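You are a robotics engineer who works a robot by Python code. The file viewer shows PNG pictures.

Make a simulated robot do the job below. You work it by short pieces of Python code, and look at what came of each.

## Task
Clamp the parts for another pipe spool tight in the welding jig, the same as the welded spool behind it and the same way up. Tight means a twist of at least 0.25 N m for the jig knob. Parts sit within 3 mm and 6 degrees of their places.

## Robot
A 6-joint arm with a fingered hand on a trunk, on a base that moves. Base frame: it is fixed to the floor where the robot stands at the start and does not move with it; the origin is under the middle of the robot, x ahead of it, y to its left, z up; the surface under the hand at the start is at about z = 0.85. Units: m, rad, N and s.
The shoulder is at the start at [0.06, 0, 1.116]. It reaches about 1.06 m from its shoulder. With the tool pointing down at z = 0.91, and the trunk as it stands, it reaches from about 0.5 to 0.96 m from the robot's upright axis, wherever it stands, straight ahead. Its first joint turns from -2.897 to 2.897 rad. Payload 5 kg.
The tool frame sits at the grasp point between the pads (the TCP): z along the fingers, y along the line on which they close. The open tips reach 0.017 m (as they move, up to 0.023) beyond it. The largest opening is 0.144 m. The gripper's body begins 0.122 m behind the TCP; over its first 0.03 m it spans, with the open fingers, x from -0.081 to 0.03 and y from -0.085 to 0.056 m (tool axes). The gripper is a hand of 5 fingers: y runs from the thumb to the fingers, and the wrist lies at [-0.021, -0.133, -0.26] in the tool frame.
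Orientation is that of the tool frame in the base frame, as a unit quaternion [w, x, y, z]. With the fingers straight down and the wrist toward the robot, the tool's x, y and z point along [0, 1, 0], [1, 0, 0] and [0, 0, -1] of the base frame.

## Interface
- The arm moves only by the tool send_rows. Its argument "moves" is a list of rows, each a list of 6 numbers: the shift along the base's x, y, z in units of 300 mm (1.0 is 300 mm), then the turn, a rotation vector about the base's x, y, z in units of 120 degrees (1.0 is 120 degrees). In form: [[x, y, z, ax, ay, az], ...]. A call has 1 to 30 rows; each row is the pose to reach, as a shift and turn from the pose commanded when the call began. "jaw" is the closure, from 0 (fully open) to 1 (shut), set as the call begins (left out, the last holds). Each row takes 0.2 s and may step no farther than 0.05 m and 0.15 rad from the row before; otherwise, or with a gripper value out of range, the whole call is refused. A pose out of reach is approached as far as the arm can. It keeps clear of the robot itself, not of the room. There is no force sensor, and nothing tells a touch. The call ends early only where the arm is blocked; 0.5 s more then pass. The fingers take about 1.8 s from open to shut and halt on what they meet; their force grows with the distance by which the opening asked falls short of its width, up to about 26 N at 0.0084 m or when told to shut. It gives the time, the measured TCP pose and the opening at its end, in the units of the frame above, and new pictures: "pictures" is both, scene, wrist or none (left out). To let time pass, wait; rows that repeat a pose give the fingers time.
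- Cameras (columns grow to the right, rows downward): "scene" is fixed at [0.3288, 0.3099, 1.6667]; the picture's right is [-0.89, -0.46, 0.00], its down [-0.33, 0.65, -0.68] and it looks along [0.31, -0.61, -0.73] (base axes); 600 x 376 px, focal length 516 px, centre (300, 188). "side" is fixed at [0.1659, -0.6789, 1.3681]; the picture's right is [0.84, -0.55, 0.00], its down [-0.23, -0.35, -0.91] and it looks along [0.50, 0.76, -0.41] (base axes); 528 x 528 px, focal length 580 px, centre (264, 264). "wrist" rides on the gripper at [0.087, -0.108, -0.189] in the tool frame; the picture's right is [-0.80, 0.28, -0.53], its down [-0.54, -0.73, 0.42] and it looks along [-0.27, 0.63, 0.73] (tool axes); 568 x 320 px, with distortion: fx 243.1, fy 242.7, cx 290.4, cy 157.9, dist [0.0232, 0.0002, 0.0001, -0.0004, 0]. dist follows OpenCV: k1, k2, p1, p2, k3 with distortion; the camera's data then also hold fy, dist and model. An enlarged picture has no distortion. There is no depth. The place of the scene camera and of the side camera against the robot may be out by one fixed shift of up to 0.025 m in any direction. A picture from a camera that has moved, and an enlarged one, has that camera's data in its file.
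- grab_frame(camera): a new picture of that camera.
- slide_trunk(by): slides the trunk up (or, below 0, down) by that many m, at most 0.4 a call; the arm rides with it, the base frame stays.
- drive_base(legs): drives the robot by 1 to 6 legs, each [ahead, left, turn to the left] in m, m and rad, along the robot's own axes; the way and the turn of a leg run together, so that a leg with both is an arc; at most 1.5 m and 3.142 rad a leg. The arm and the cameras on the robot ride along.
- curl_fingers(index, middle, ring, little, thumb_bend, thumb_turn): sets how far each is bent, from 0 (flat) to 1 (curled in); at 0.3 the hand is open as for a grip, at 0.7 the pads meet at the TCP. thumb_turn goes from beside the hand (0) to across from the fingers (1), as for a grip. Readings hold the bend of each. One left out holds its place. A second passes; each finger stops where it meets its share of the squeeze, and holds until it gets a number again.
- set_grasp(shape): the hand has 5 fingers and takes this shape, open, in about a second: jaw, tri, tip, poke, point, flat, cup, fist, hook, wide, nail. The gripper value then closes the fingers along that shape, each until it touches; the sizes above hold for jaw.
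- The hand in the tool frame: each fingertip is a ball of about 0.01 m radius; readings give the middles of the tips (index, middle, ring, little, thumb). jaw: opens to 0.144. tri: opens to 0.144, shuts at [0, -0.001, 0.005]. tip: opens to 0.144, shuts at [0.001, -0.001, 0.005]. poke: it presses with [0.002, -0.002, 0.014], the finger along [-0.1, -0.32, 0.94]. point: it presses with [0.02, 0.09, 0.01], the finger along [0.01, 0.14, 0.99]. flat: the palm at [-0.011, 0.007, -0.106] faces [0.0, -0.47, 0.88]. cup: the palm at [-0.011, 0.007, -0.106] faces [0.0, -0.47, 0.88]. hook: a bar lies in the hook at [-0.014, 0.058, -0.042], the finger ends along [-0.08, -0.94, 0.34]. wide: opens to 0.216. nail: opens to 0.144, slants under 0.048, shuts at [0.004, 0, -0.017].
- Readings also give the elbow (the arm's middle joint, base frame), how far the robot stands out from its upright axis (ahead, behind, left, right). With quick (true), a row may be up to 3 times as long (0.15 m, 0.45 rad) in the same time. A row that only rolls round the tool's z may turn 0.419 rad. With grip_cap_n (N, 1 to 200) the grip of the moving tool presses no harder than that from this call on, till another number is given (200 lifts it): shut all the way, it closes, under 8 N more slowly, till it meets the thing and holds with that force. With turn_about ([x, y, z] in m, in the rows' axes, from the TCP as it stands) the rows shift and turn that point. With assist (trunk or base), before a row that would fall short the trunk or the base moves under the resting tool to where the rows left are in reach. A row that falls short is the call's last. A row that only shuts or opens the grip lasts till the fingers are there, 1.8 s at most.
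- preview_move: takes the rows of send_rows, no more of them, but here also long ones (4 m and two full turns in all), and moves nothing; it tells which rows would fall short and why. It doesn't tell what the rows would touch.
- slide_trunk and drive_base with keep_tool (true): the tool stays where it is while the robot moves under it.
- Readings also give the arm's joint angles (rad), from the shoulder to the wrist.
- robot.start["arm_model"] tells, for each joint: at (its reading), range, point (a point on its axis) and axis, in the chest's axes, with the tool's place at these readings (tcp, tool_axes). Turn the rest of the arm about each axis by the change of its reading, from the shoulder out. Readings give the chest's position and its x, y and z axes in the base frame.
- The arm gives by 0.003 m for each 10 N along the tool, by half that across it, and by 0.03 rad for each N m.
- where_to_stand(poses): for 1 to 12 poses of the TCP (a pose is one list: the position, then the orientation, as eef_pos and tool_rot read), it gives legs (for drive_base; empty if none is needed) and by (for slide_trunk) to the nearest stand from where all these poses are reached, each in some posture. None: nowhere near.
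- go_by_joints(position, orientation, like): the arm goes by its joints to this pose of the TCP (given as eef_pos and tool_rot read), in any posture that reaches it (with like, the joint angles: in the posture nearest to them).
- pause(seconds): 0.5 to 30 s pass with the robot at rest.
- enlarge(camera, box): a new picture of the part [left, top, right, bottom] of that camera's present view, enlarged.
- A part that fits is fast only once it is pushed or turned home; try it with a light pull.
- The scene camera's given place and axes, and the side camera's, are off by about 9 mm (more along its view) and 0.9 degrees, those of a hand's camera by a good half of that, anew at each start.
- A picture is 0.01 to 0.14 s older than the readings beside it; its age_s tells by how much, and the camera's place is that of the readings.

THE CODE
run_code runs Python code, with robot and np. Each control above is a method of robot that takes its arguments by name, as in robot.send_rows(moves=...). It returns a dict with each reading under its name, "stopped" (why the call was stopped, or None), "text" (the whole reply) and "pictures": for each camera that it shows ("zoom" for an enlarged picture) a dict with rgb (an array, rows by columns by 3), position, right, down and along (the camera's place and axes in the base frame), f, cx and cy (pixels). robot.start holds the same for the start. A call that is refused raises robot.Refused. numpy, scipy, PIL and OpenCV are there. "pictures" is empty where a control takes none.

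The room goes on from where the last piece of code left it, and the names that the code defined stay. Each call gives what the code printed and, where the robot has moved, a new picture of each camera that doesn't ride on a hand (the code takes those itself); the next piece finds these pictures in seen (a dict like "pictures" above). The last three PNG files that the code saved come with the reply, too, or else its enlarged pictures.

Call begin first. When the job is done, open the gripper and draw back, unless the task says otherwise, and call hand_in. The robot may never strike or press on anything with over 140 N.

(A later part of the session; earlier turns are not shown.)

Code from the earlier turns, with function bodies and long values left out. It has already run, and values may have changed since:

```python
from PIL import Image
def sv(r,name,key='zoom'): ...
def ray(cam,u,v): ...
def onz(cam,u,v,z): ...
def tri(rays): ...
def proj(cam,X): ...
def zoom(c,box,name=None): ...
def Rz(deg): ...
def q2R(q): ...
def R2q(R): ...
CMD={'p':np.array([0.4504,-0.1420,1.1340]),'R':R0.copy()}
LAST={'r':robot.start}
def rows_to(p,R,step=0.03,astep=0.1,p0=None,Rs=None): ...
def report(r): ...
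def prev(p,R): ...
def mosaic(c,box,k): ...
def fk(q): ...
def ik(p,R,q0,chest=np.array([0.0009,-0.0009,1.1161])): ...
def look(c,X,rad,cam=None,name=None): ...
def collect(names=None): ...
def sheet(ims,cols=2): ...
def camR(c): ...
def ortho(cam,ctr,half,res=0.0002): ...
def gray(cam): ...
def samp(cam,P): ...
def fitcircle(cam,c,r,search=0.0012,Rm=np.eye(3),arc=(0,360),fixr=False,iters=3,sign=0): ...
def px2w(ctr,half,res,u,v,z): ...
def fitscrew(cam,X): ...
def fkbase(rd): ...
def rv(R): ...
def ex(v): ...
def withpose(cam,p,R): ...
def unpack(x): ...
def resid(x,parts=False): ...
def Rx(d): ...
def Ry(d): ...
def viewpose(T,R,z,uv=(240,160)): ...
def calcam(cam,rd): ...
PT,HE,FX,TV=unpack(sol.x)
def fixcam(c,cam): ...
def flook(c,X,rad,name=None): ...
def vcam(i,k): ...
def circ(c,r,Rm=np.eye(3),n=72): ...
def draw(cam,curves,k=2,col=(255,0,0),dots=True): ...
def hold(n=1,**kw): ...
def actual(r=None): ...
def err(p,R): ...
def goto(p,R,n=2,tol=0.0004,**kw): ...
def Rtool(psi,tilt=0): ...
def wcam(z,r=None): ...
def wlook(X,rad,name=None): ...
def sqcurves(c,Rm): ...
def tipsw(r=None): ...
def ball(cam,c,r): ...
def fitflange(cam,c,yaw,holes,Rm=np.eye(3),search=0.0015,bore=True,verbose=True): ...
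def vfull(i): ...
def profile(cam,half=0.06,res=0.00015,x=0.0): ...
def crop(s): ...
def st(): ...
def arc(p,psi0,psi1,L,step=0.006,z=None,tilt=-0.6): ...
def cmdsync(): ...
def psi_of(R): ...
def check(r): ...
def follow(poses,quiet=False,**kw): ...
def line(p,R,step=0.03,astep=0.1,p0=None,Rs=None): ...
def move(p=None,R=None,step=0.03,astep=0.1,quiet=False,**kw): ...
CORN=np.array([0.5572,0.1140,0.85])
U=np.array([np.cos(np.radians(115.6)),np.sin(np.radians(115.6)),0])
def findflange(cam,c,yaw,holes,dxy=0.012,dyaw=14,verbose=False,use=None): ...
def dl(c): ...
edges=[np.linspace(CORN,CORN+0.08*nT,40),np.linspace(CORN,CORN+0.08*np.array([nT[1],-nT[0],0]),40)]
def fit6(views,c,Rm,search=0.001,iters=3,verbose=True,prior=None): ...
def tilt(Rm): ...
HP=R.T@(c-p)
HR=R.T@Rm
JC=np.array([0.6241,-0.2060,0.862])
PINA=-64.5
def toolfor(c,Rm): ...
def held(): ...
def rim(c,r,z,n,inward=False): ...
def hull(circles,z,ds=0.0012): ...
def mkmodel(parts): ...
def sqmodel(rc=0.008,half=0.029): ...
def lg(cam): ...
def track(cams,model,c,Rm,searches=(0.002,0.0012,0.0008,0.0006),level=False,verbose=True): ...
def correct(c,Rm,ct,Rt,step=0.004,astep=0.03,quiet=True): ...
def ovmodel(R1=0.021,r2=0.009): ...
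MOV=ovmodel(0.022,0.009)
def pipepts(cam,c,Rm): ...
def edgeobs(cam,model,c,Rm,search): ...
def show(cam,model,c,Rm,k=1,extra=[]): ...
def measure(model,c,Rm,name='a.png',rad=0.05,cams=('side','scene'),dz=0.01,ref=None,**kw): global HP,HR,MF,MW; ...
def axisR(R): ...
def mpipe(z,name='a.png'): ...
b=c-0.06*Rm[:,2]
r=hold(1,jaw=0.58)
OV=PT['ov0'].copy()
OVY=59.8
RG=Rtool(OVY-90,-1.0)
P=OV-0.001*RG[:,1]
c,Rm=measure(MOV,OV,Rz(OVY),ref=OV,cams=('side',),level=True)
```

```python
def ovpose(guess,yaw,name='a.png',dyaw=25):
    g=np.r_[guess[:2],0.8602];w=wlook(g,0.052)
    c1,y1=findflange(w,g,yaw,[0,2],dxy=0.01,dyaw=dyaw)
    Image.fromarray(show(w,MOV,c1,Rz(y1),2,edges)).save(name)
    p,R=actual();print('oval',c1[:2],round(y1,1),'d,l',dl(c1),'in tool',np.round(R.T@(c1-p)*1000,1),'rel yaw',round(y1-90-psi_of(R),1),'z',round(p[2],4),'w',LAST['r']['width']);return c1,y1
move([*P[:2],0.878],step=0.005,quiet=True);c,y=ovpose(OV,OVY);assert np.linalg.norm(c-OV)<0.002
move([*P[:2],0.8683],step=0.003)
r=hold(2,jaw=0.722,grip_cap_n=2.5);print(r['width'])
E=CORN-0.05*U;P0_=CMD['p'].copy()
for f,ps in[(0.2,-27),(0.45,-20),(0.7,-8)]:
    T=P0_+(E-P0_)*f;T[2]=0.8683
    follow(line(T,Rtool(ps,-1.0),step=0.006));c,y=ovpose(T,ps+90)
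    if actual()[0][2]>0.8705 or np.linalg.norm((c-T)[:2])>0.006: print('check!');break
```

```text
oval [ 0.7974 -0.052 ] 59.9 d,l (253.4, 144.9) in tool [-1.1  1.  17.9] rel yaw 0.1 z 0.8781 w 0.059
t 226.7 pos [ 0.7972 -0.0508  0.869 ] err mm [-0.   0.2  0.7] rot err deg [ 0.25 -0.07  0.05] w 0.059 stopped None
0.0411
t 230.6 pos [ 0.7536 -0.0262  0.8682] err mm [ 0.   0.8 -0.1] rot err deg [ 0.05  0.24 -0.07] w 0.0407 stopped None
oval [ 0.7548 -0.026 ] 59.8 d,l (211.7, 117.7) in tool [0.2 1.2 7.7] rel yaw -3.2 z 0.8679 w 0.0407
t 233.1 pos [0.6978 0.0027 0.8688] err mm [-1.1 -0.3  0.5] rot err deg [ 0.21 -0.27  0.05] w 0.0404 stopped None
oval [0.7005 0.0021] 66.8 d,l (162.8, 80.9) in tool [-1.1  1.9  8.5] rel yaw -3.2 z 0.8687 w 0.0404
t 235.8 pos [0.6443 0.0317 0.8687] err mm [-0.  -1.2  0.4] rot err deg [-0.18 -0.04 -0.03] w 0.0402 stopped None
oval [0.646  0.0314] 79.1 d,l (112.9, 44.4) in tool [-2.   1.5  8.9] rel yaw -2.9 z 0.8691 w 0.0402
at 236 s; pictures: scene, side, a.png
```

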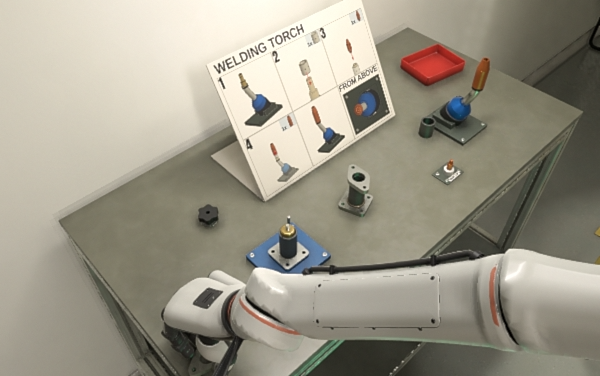

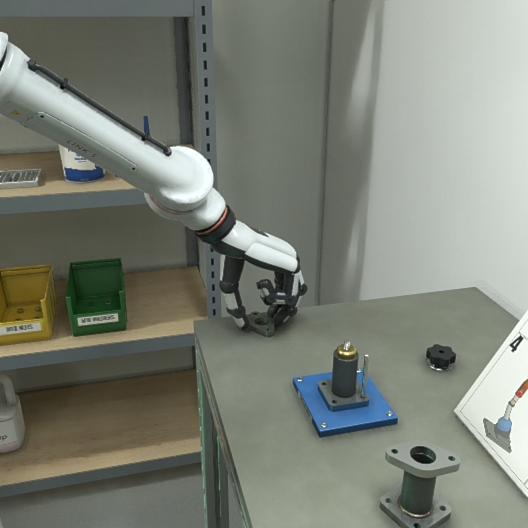

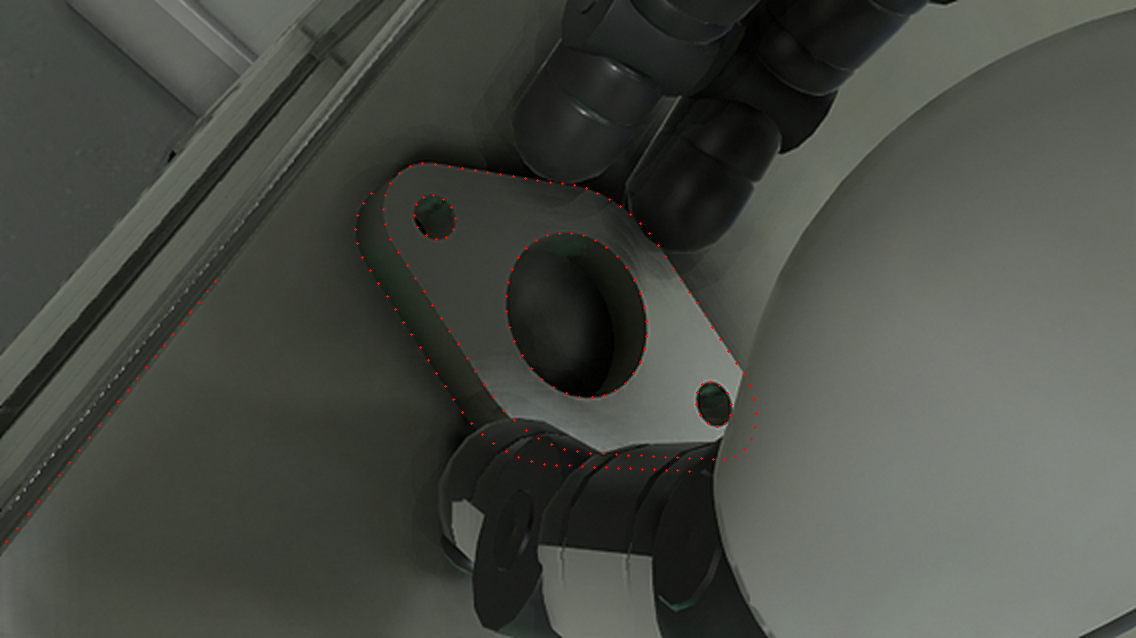

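```python
for T,ps in[(P0_+(E-P0_)*0.87,15),(E,33),(CORN-0.035*U,38)]:
    T=np.r_[T[:2],0.8683]
    follow(line(T,Rtool(ps,-1.0),step=0.004,astep=0.05));c,y=ovpose(T,ps+87)
    if actual()[0][2]>0.8705 or np.linalg.norm((c-T)[:2])>0.007: print('check!');break
```

```text
t 238.6 pos [0.6076 0.0527 0.869 ] err mm [ 0.4 -0.6  0.7] rot err deg [ 0.01  0.18 -0.05] w 0.0408 stopped None
oval [0.6096 0.046 ] 103.5 d,l (84.0, 17.9) in tool [-7.6 -0.5  8.6] rel yaw -1.2 z 0.8688 w 0.0408
check!
at 239 s; pictures: scene, side, a.png
```

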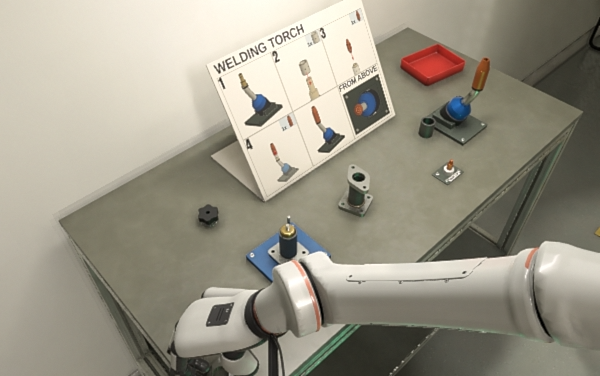

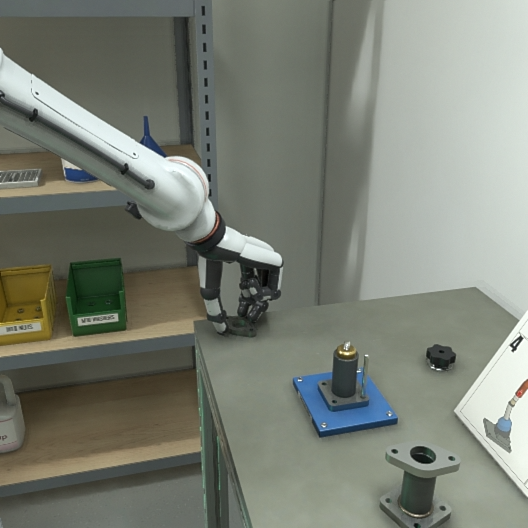

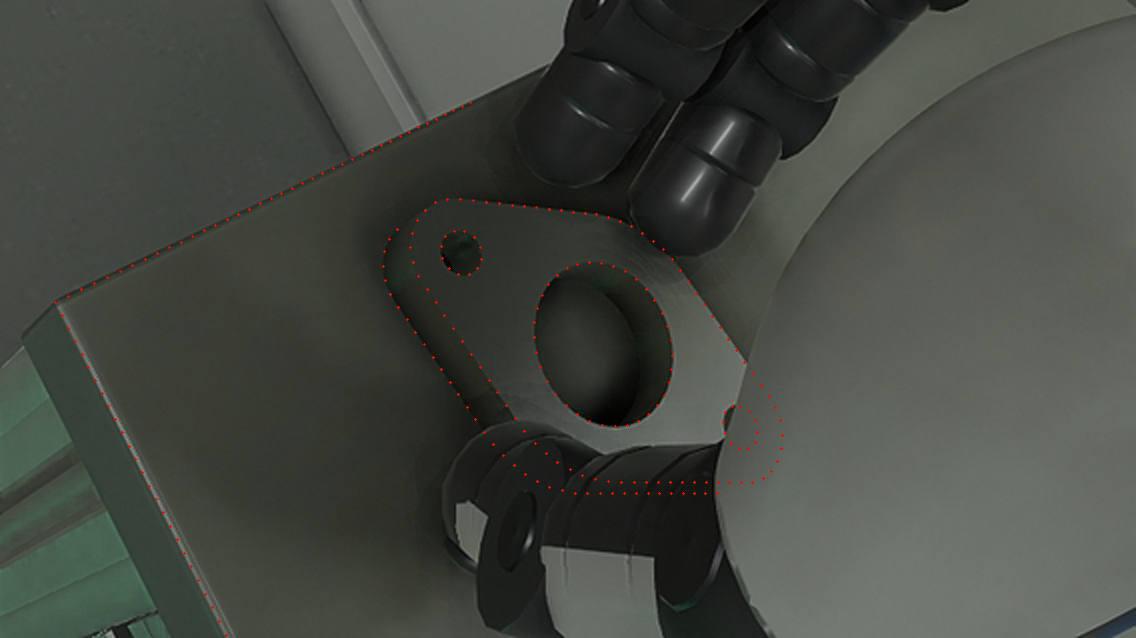

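```python
hold(1,jaw=0.62)
RG=Rtool(y-90,-1.0);P=c-0.001*RG[:,1]
move([*P[:2],0.8695],RG,step=0.003);move([*P[:2],0.8683],quiet=True)
r=hold(2,jaw=0.735,grip_cap_n=2.5);print(r['width'])
TG=CORN-0.015*U
Dv=np.array([np.cos(np.radians(124)),np.sin(np.radians(124)),0])
T=TG-Dv*((TG-c)@Dv);T[2]=0.8683;print(T,dl(T))
RG=Rtool(36,-1.0)
follow(line(T-0.001*RG[:,1]*[1,1,0],RG,step=0.001,astep=0.04));c,y=ovpose(T,122)
hold(1,jaw=0.6);move(CMD['p']+[0,0,0.03],step=0.008,quiet=True);hold(1,jaw=0.38)
move([*c[:2],0.90],Rtool(y-180,-1.0),astep=0.12);c,y=ovpose(c,y,dyaw=6)
```

```text
t 240.3 pos [0.6085 0.0459 0.8697] err mm [-0.2  0.2  0.2] rot err deg [0.   0.35 0.29] w 0.0533 stopped None
0.0398
[0.6033 0.0417 0.8683] (85.1, 10.4)
t 244.4 pos [0.6037 0.0422 0.8695] err mm [1.2 1.1 1.2] rot err deg [-0.03 -0.12  0.1 ] w 0.0367 stopped None
oval [0.6059 0.0429] 117.8 d,l (85.2, 13.2) in tool [-0.9  2.   9.6] rel yaw -8.3 z 0.8698 w 0.0367
t 251.5 pos [0.6064 0.0441 0.9008] err mm [0.5 1.2 0.8] rot err deg [ 0.21 -0.17  0.26] w 0.0907 stopped None
oval [0.6058 0.0421] 117.7 d,l (85.8, 12.7) in tool [-2.5  0.  41.1] rel yaw 89.7 z 0.9013 w 0.0907
at 252 s; pictures: scene, side, a.png
```

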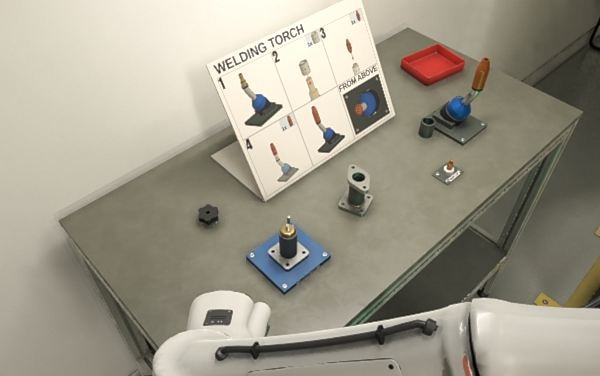

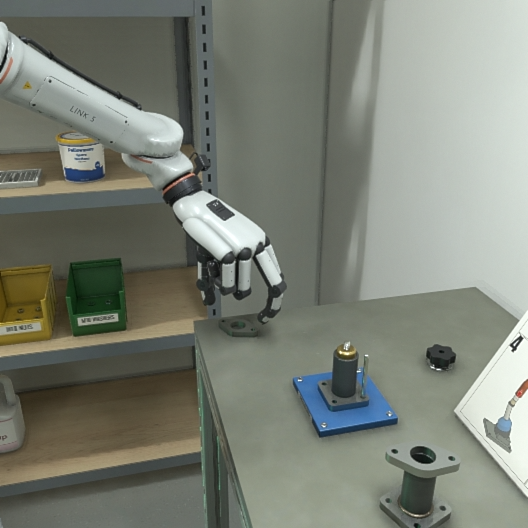

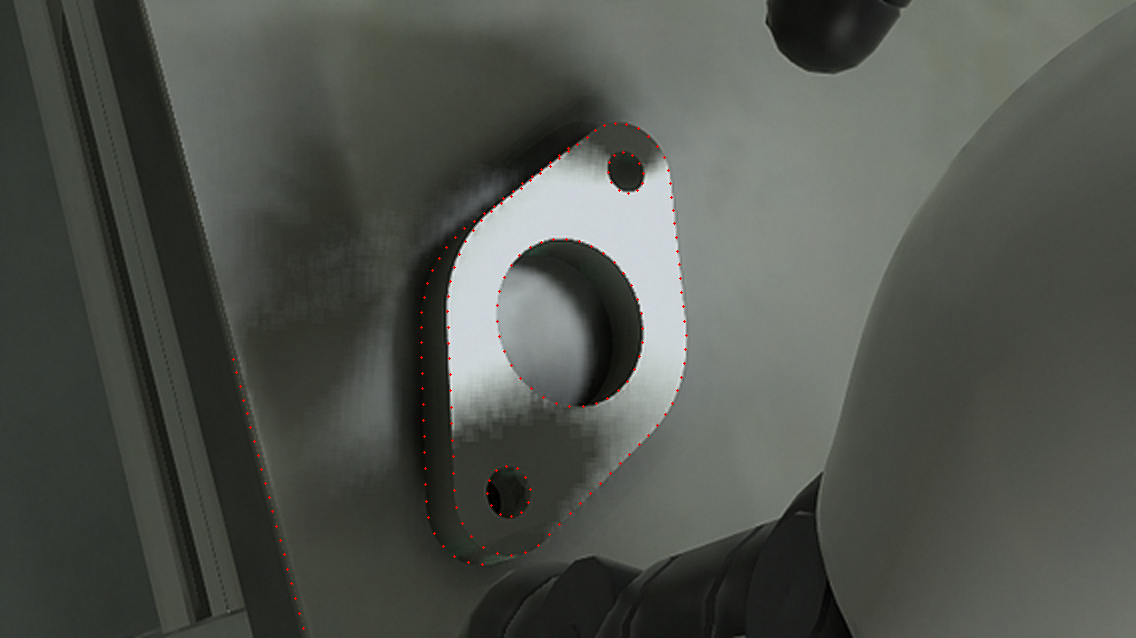

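```python
def hv(a): return np.array([np.cos(np.radians(a)),np.sin(np.radians(a)),0])
HS=125.6;LA=0.043
def pushpose(piv,yaw,back=0.0):
    return np.r_[(piv+hv(yaw)*(0.0333-back))[:2],0.8683],Rtool(yaw-180,-1.0)
piv=c-0.029*hv(y);p_,R_=pushpose(piv,y,0.002)
hold(1,jaw=0.47);move(p_+[0,0,0.012],R_,step=0.006,quiet=True);move(p_,R_,step=0.003)
r=hold(1,jaw=0.49);print(r['width'],r['fingertips'])
off=np.zeros(3)
def pushstep(ds):
    global c,y,off
    A=c+0.014*hv(y);As=TG+0.014*hv(HS);e=(A-As)@hv(HS+90)
    yd=HS+np.clip(np.degrees(-e/0.03),-7,7);yd=y+np.clip(yd-y,-ds*700,ds*700)
    An=A+ds*hv((y+yd)/2);piv=An-LA*hv(yd);p_,R_=pushpose(piv,yd)
    follow(line(p_+off,R_,step=0.002,astep=0.04),quiet=True)
    c,y=ovpose(An-0.014*hv(yd),yd,dyaw=10);pe=piv-(c-0.029*hv(y));pe[2]=0;off=off+0.7*pe
    print('   e',round(e*1000,1),'yd',round(yd,1),'left',round(float((TG-c)@hv(HS))*1000,1),'off',off*1000)
for i in range(4):
    pushstep(0.012)
    if actual()[0][2]>0.8708 or np.linalg.norm(off)>0.005: print('check!');break
```

```text
t 256.1 pos [0.6051 0.0445 0.8687] err mm [0.4 0.3 0.4] rot err deg [ 0.21 -0.17  0.34] w 0.0759 stopped None
0.0729 [[0.0124, 0.0458, 0.006], [-0.0126, 0.0459, 0.0062], [-0.035, -0.0093, -0.079], [-0.0516, -0.012, -0.0878], [0.0, -0.047, 0.0052]]
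oval [0.6038 0.0525] 122.8 d,l (75.6, 15.4) in tool [0.6 5.7 8.9] rel yaw 86.7 z 0.869 w 0.0739
   e -2.2 yd 126.1 left 62.3 off [-0.8601  1.2576  0.    ]
oval [0.5988 0.0636] 128.7 d,l (63.4, 15.7) in tool [0.  5.5 8.1] rel yaw 87.2 z 0.8682 w 0.0734
   e -5.4 yd 131.2 left 50.4 off [-0.5867  1.6838  0.    ]
oval [0.5926 0.074 ] 132.9 d,l (51.4, 14.6) in tool [-0.9  5.1  7.7] rel yaw 90.6 z 0.8678 w 0.073
   e -6.3 yd 132.6 left 38.4 off [-1.2821  1.1463  0.    ]
oval [0.5842 0.0816] 131.9 d,l (40.8, 10.4) in tool [-0.   5.3  8.8] rel yaw 89.6 z 0.8689 w 0.073
   e -6.3 yd 132.6 left 27.2 off [-0.9795  2.0638  0.    ]
at 264 s; pictures: scene, side, a.png
```

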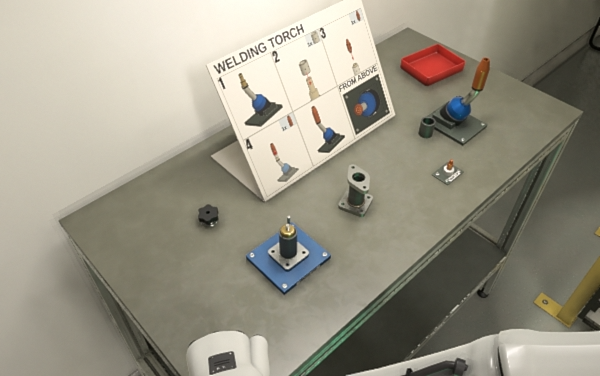

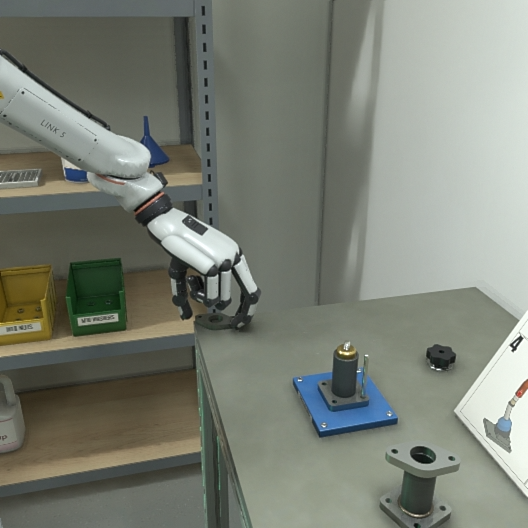

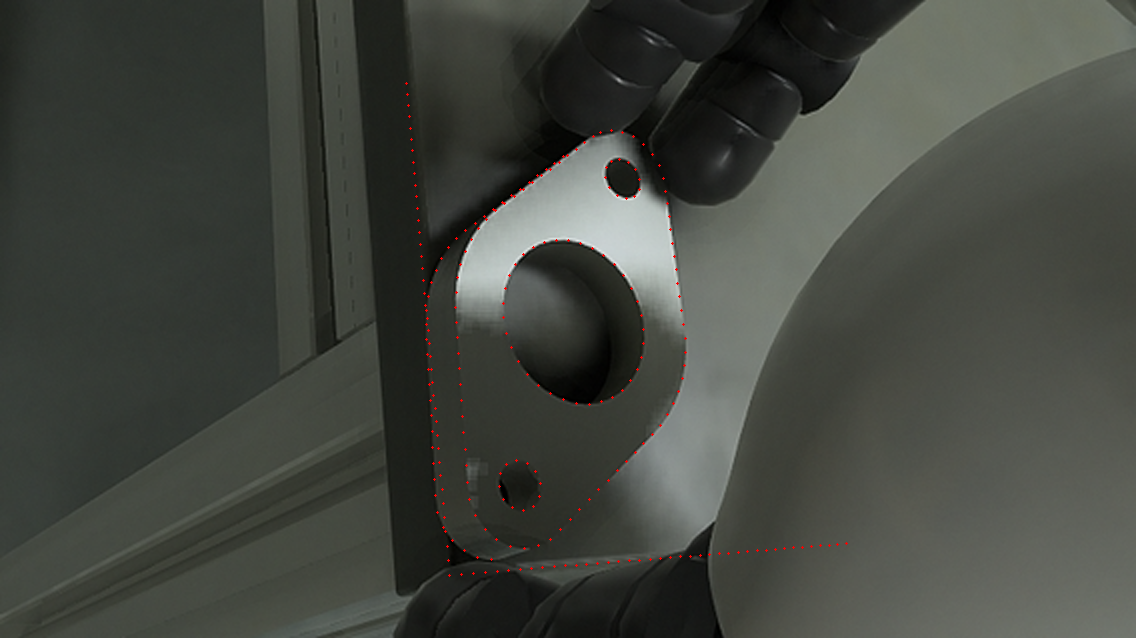

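```python
nL=hv(70.6);nF=hv(160.6)
def margins(c,y,sh=0.003):
    xt=hv(y);yt=hv(y-90);mL=(CORN-c)@nL;mF=(CORN-c)@nF
    eM=-mL+(0.029*yt+(-0.0123+sh)*xt)@nL;eT=-mF+(-0.0295*yt+sh*xt)@nF
    print('   centre inside left/front edge mm',round(mL*1000,1),round(mF*1000,1),'| middle, thumb beyond edge',round(eM*1000,1),round(eT*1000,1))
def push2(ds,yd):
    global c,y,off
    A=c+0.014*hv(y);An=A+ds*hv((y+yd)/2);piv=An-LA*hv(yd);p_,R_=pushpose(piv,yd)
    follow(line(p_+off,R_,step=0.0015,astep=0.03),quiet=True)
    c,y=ovpose(An-0.014*hv(yd),yd,dyaw=10);pe=piv-(c-0.029*hv(y));pe[2]=0;off=off+0.5*pe;margins(c,y)
push2(0.008,134);push2(0.008,134)
```

```text
oval [0.5794 0.089 ] 132.9 d,l (32.2, 9.2) in tool [-0.   5.7  8.2] rel yaw 89.2 z 0.8683 w 0.0736
   centre inside left/front edge mm 16.2 29.3 | middle, thumb beyond edge 5.1 -12.9
oval [0.5744 0.0946] 136.0 d,l (24.9, 7.2) in tool [-1.4  5.3  7.6] rel yaw 92.2 z 0.8677 w 0.0736
   centre inside left/front edge mm 12.5 22.7 | middle, thumb beyond edge 10.0 -7.7
at 267 s; pictures: scene, side, a.png
```

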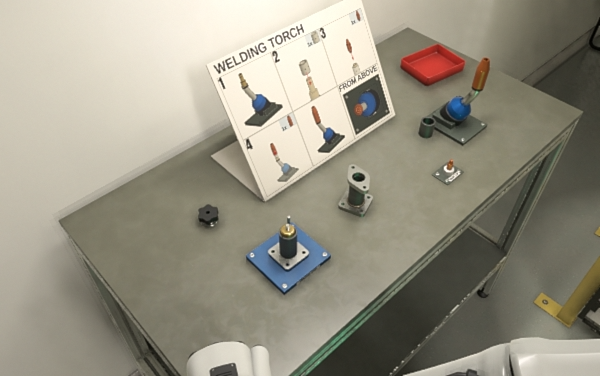

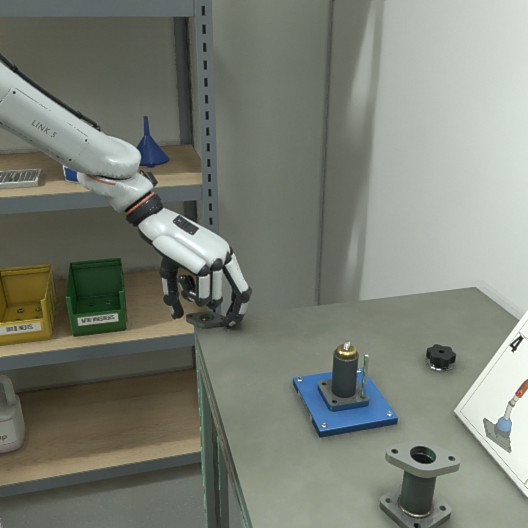

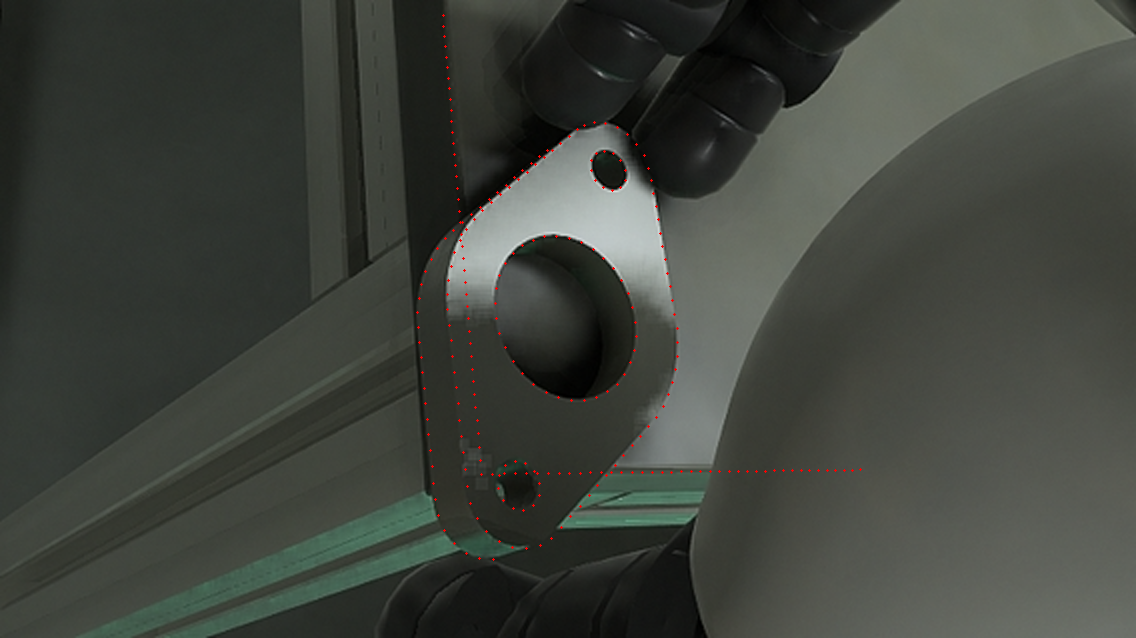

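```python
push2(0.0045,130)
if (CORN-c)@nL>0.0098: push2(0.004,124.5)
```

```text
oval [0.5695 0.0983] 131.8 d,l (19.5, 4.3) in tool [-0.2  5.1  8. ] rel yaw 91.5 z 0.8681 w 0.0732
   centre inside left/front edge mm 10.8 16.8 | middle, thumb beyond edge 10.2 0.0
oval [0.5655 0.0998] 127.0 d,l (16.4, 1.3) in tool [-0.4  5.4  8. ] rel yaw 92.5 z 0.8681 w 0.0732
   centre inside left/front edge mm 10.7 12.5 | middle, thumb beyond edge 8.4 6.3
at 269 s; pictures: scene, side, a.png
```

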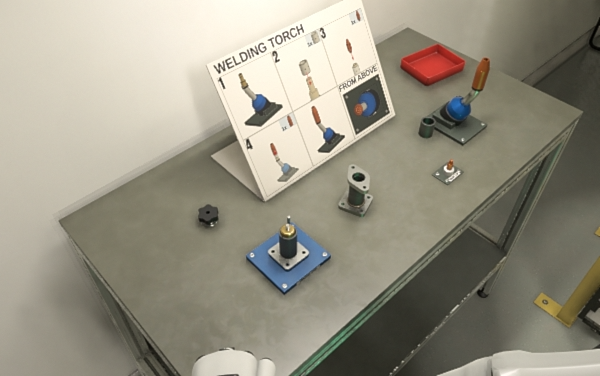

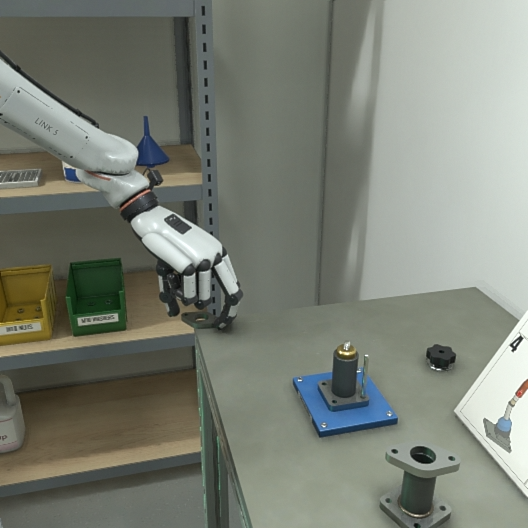

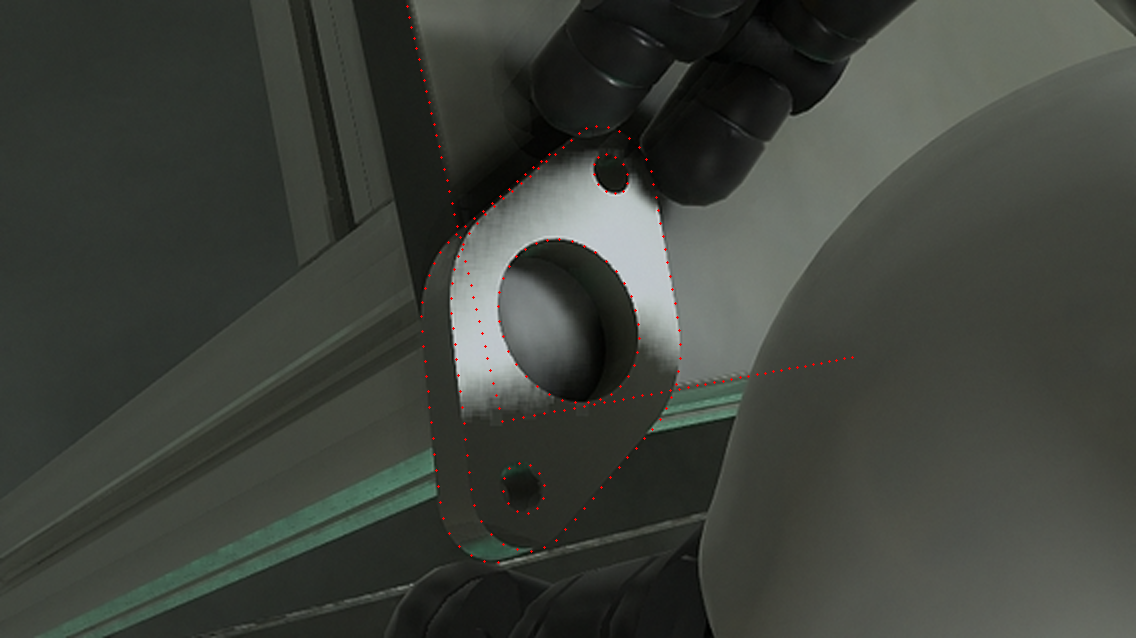

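```python
move(CMD['p']+0.0015*hv(131),step=0.0008,quiet=True);c,y=ovpose(c,y,dyaw=5);margins(c,y)
hold(1,jaw=0.38);move(CMD['p']+[0,0,0.035],step=0.006,quiet=True)
move([*c[:2],0.903],Rtool(y-90,-1.0),astep=0.12);hold(1,jaw=0.6)
c,y=ovpose(c,y,dyaw=5);margins(c,y)
s=flook('side',c,0.06);c3,y3=findflange(s,c,y,[0,2],dyaw=5);print(c3,y3);margins(c3,y3)
Image.fromarray(show(s,MOV,c3,Rz(y3),1,edges)).save('b.png')
```

```text
oval [0.5646 0.0993] 126.2 d,l (16.4, 0.4) in tool [-0.   5.4  8.8] rel yaw 91.6 z 0.8689 w 0.0732
   centre inside left/front edge mm 11.4 11.9 | middle, thumb beyond edge 7.3 7.2
t 275.4 pos [0.564  0.0991 0.902 ] err mm [-0.6 -0.2 -1. ] rot err deg [-0.03  0.14  0.29] w 0.091 stopped None
oval [0.5651 0.1   ] 125.7 d,l (16.1, 1.1) in tool [ 0.6 -0.  43.4] rel yaw -0.6 z 0.9036 w 0.0567
   centre inside left/front edge mm 10.6 12.1 | middle, thumb beyond edge 7.9 7.2
[0.5646 0.1004 0.8602] 126.83189828239371
   centre inside left/front edge mm 10.3 11.5 | middle, thumb beyond edge 8.6 7.4
at 277 s; pictures: scene, side, a.png, b.png
```

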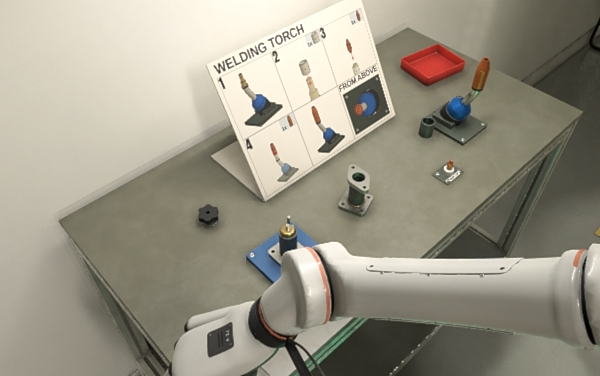

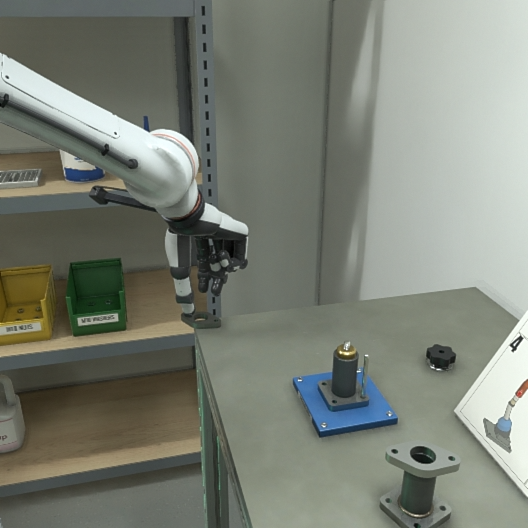

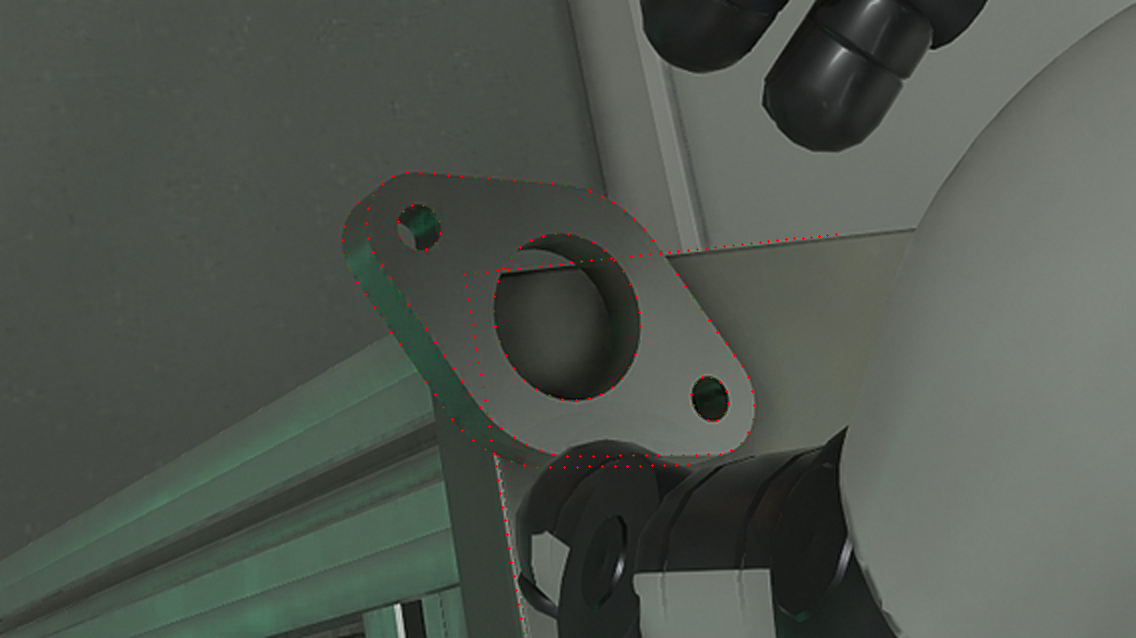

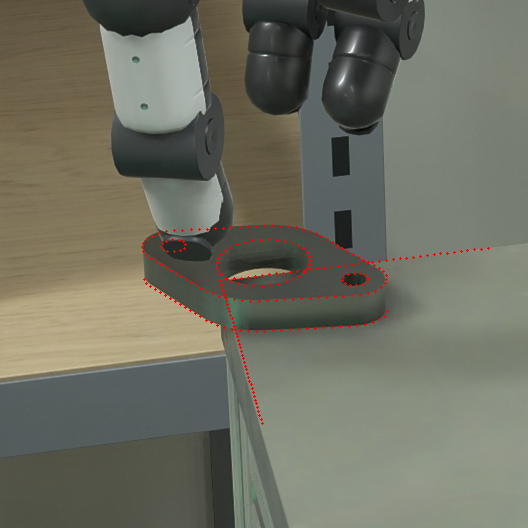

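```python
OV=(c+c3)/2;OVY=(y+y3)/2
RG=Rtool(OVY-90-0.2,-1.2);P=OV+0.003*RG[:,0]-0.001*RG[:,1]
move([*P[:2],0.877],RG,step=0.007);c,y=ovpose(OV,OVY,dyaw=4)
move([*P[:2],0.862],RG,step=0.003);print(tipsw()[[0,1,4]]);c,y=ovpose(OV,OVY,dyaw=4)
r=hold(2,jaw=0.71,grip_cap_n=12);print(r['width'])
r=hold(2,jaw=0.87,grip_cap_n=12);report(r);print(r['fingertips'])
move(CMD['p']+[0,0,0.0035],step=0.0012)
c,Rm=measure(MOV,OV+[0,0,0.003]+0.001*RG[:,0],Rz(OVY),ref=OV,cams=('side',),searches=(0.003,0.002,0.001,0.0006))
```

```text
t 277.9 pos [0.5626 0.1015 0.8769] err mm [ 0.3 -0.6 -0.1] rot err deg [-0.15  0.3   0.3 ] w 0.0568 stopped None
oval [0.5648 0.0999] 125.5 d,l (16.0, 0.8) in tool [-2.5  0.4 16.7] rel yaw -0.8 z 0.8769 w 0.0568
t 279.2 pos [0.5625 0.1019 0.8631] err mm [ 0.2 -0.2  1.1] rot err deg [-0.15  0.3   0.19] w 0.0568 stopped None
[[0.5868 0.1338 0.8577]
 [0.6019 0.1153 0.858 ]
 [0.5302 0.0779 0.8576]]
oval [0.5657 0.1   ] 125.7 d,l (16.3, 1.6) in tool [-2.7  1.4  2.7] rel yaw -0.7 z 0.8629 w 0.0568
0.0422
t 281.7 pos [0.5626 0.102  0.8633] err mm [ 0.3 -0.1  1.3] rot err deg [-0.15  0.3   0.19] w 0.0358 stopped None
[[0.0127, 0.0269, 0.0065], [-0.0112, 0.0291, 0.0054], [-0.035, -0.0084, -0.089], [-0.0516, -0.009, -0.0967], [-0.0006, -0.0293, 0.0044]]
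t 283.0 pos [0.5623 0.1008 0.8641] err mm [ 0.  -1.3 -1.4] rot err deg [-0.15  0.3   0.19] w 0.0356 stopped None
   n [202] med res 0.053
wrist [-0.29 -0.71  2.31] (array([-0.4 ,  0.44]), 126.2)
   n [169] med res 0.083
fixed [-3.16 -4.01  5.39] (array([-0.56,  0.77]), 124.9)
in tool [-2.33  0.77  2.53] [0.64 0.78] w 0.0356
at 283 s; pictures: scene, side, a.png
```

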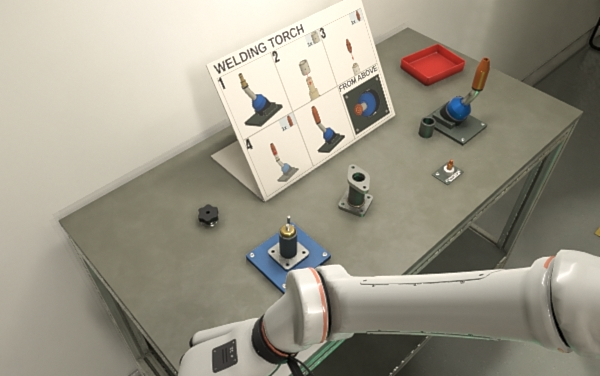

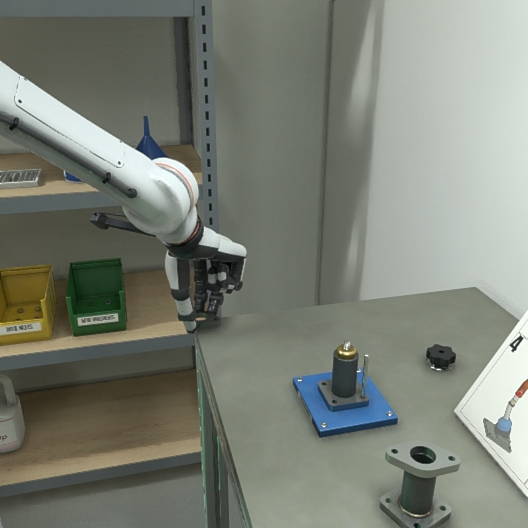

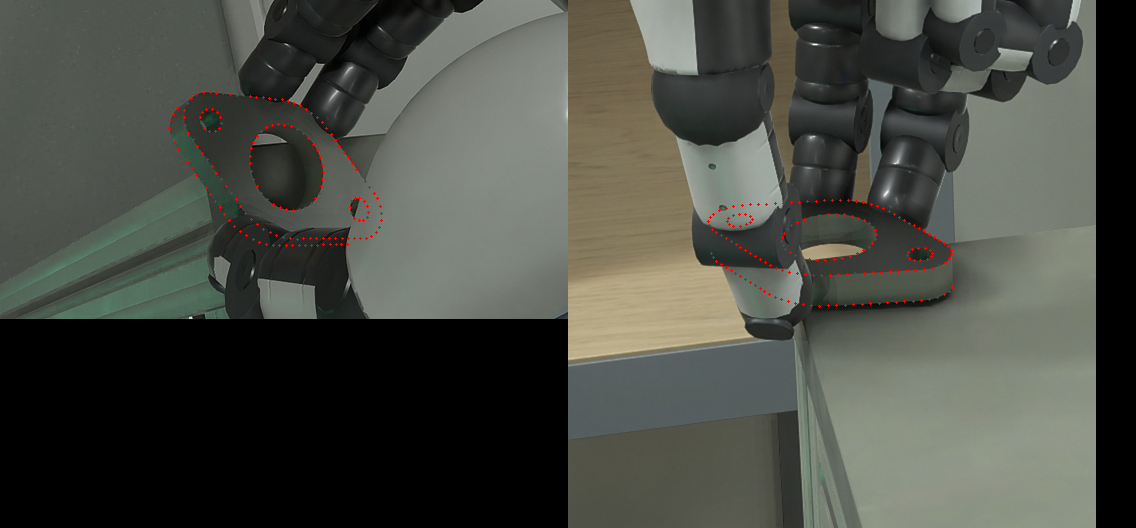

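```python
move(CMD['p']+[0,0,0.012],step=0.003,quiet=True)
move([0.59,0.05,0.88],step=0.008)
def wmeas(model,rad=0.05):
    global HP,HR
    c,Rm=held();w=wlook(c,rad);cw,Rw=track([w],model,c,Rm,verbose=False);p,R=actual();HP=R.T@(cw-p);HR=R.T@Rw
    print('in tool',np.round(HP*1000,2),np.round(np.degrees(HR[:2,2]),2),round(np.degrees(np.arctan2(HR[1,0],HR[0,0])),2),'w',LAST['r']['width']);return cw,Rw,w
cw,Rw,w=wmeas(MOV)
assert HP[2]<0.0036
RF=Rz(PINA+180)
move([0.61,-0.08,0.98],Rtool(30,-1.2),step=0.012)
pT,RT=toolfor([*JC[:2],0.985],RF);move(pT,RT,step=0.012)
cw,Rw,w=wmeas(MOV)
pT,RT=toolfor([*JC[:2],0.966],RF);move(pT,RT,step=0.006)
c,Rm=measure(MOV,*held())
```

```text
t 286.1 pos [0.5915 0.0496 0.8798] err mm [ 1.5 -0.4 -0.2] rot err deg [0.06 0.45 0.3 ] w 0.0353 stopped None
in tool [-2.63  0.8   2.33] [-1.27  0.9 ] 0.48 w 0.0353
t 289.9 pos [ 0.6114 -0.0801  0.9799] err mm [ 1.4 -0.1 -0.1] rot err deg [0.28 0.27 0.  ] w 0.0357 stopped None
t 292.6 pos [ 0.6229 -0.2036  0.9875] err mm [0.7 0.4 0.2] rot err deg [0.02 0.2  0.17] w 0.0349 stopped None
in tool [-2.83  1.15  2.79] [0.15 1.17] 0.21 w 0.0349
t 293.9 pos [ 0.6225 -0.2042  0.9681] err mm [ 0.7 -0.2 -0.7] rot err deg [0.21 0.19 0.28] w 0.0349 stopped None
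   n [182] med res 0.056
wrist [  0.91   0.57 103.09] (array([ 0.54, -0.19]), 115.94)
   n [171, 244] med res 0.083
fixed [  0.76   0.64 104.  ] (array([ 0.54, -0.02]), 116.07)
in tool [-2.69  0.96  2.46] [-0.04  1.39] w 0.0349
at 294 s; pictures: scene, side, a.png
```

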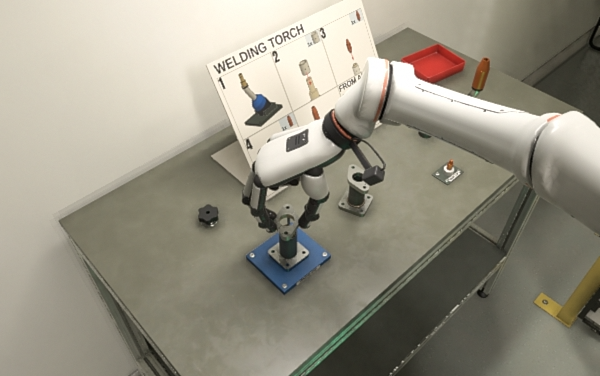

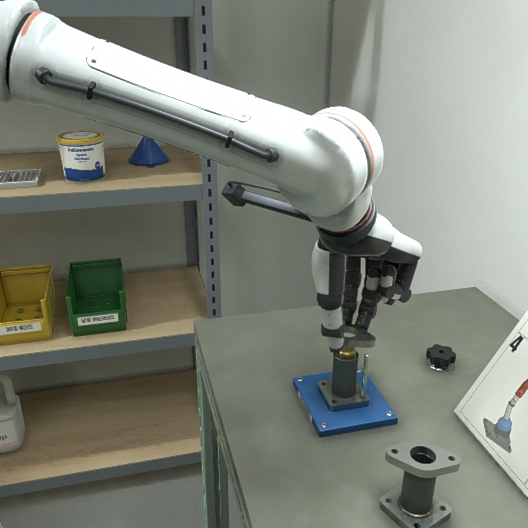

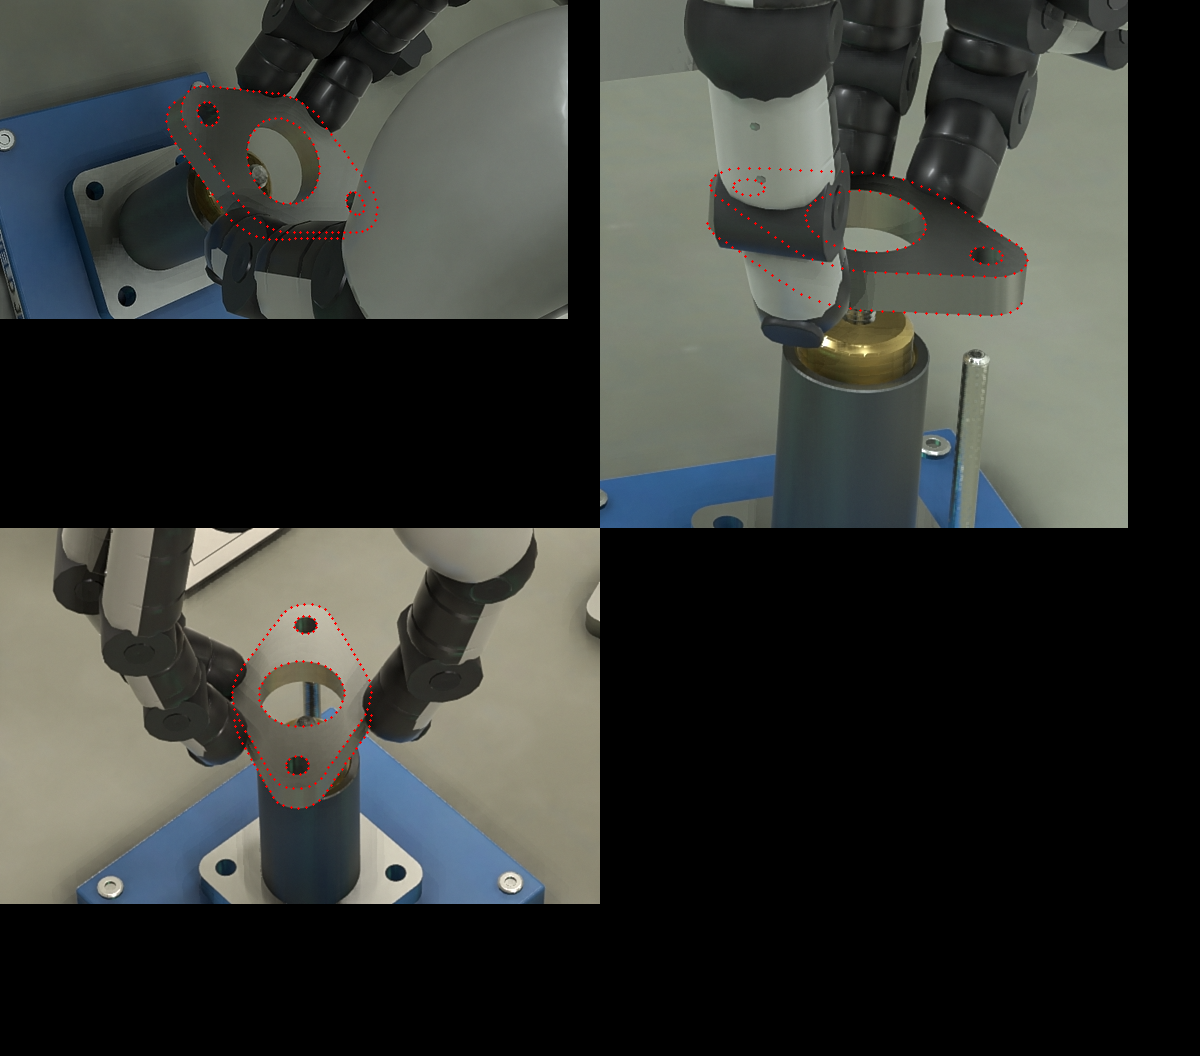

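```python
for z,stp in[(0.954,0.003),(0.947,0.0015),(0.9428,0.0012)]:
    correct(c,Rm,[*JC[:2],z],RF,step=stp,quiet=False)
    c,Rm=measure(MOV,np.r_[JC[:2],z],RF,verbose=False)
    if abs(c[2]-z)>0.002 or np.abs(Rm[:2,2]).max()>0.03 or np.abs((c-JC)[:2]).max()>0.0013: print('check!');break
```

```text
t 295.0 pos [ 0.6211 -0.2049  0.9559] err mm [ 0.1 -0.3 -1.1] rot err deg [0.01 0.24 0.37] w 0.0371 stopped None
wrist [-0.45 -0.74 91.77] (array([-0.96,  1.85]), 113.89)
fixed [-1.31 -0.4  92.36] (array([-1.24,  1.67]), 113.74)
in tool [-2.5   0.63  2.09] [1.92 1.44] w 0.0371
check!
at 295 s; pictures: scene, side, a.png
```

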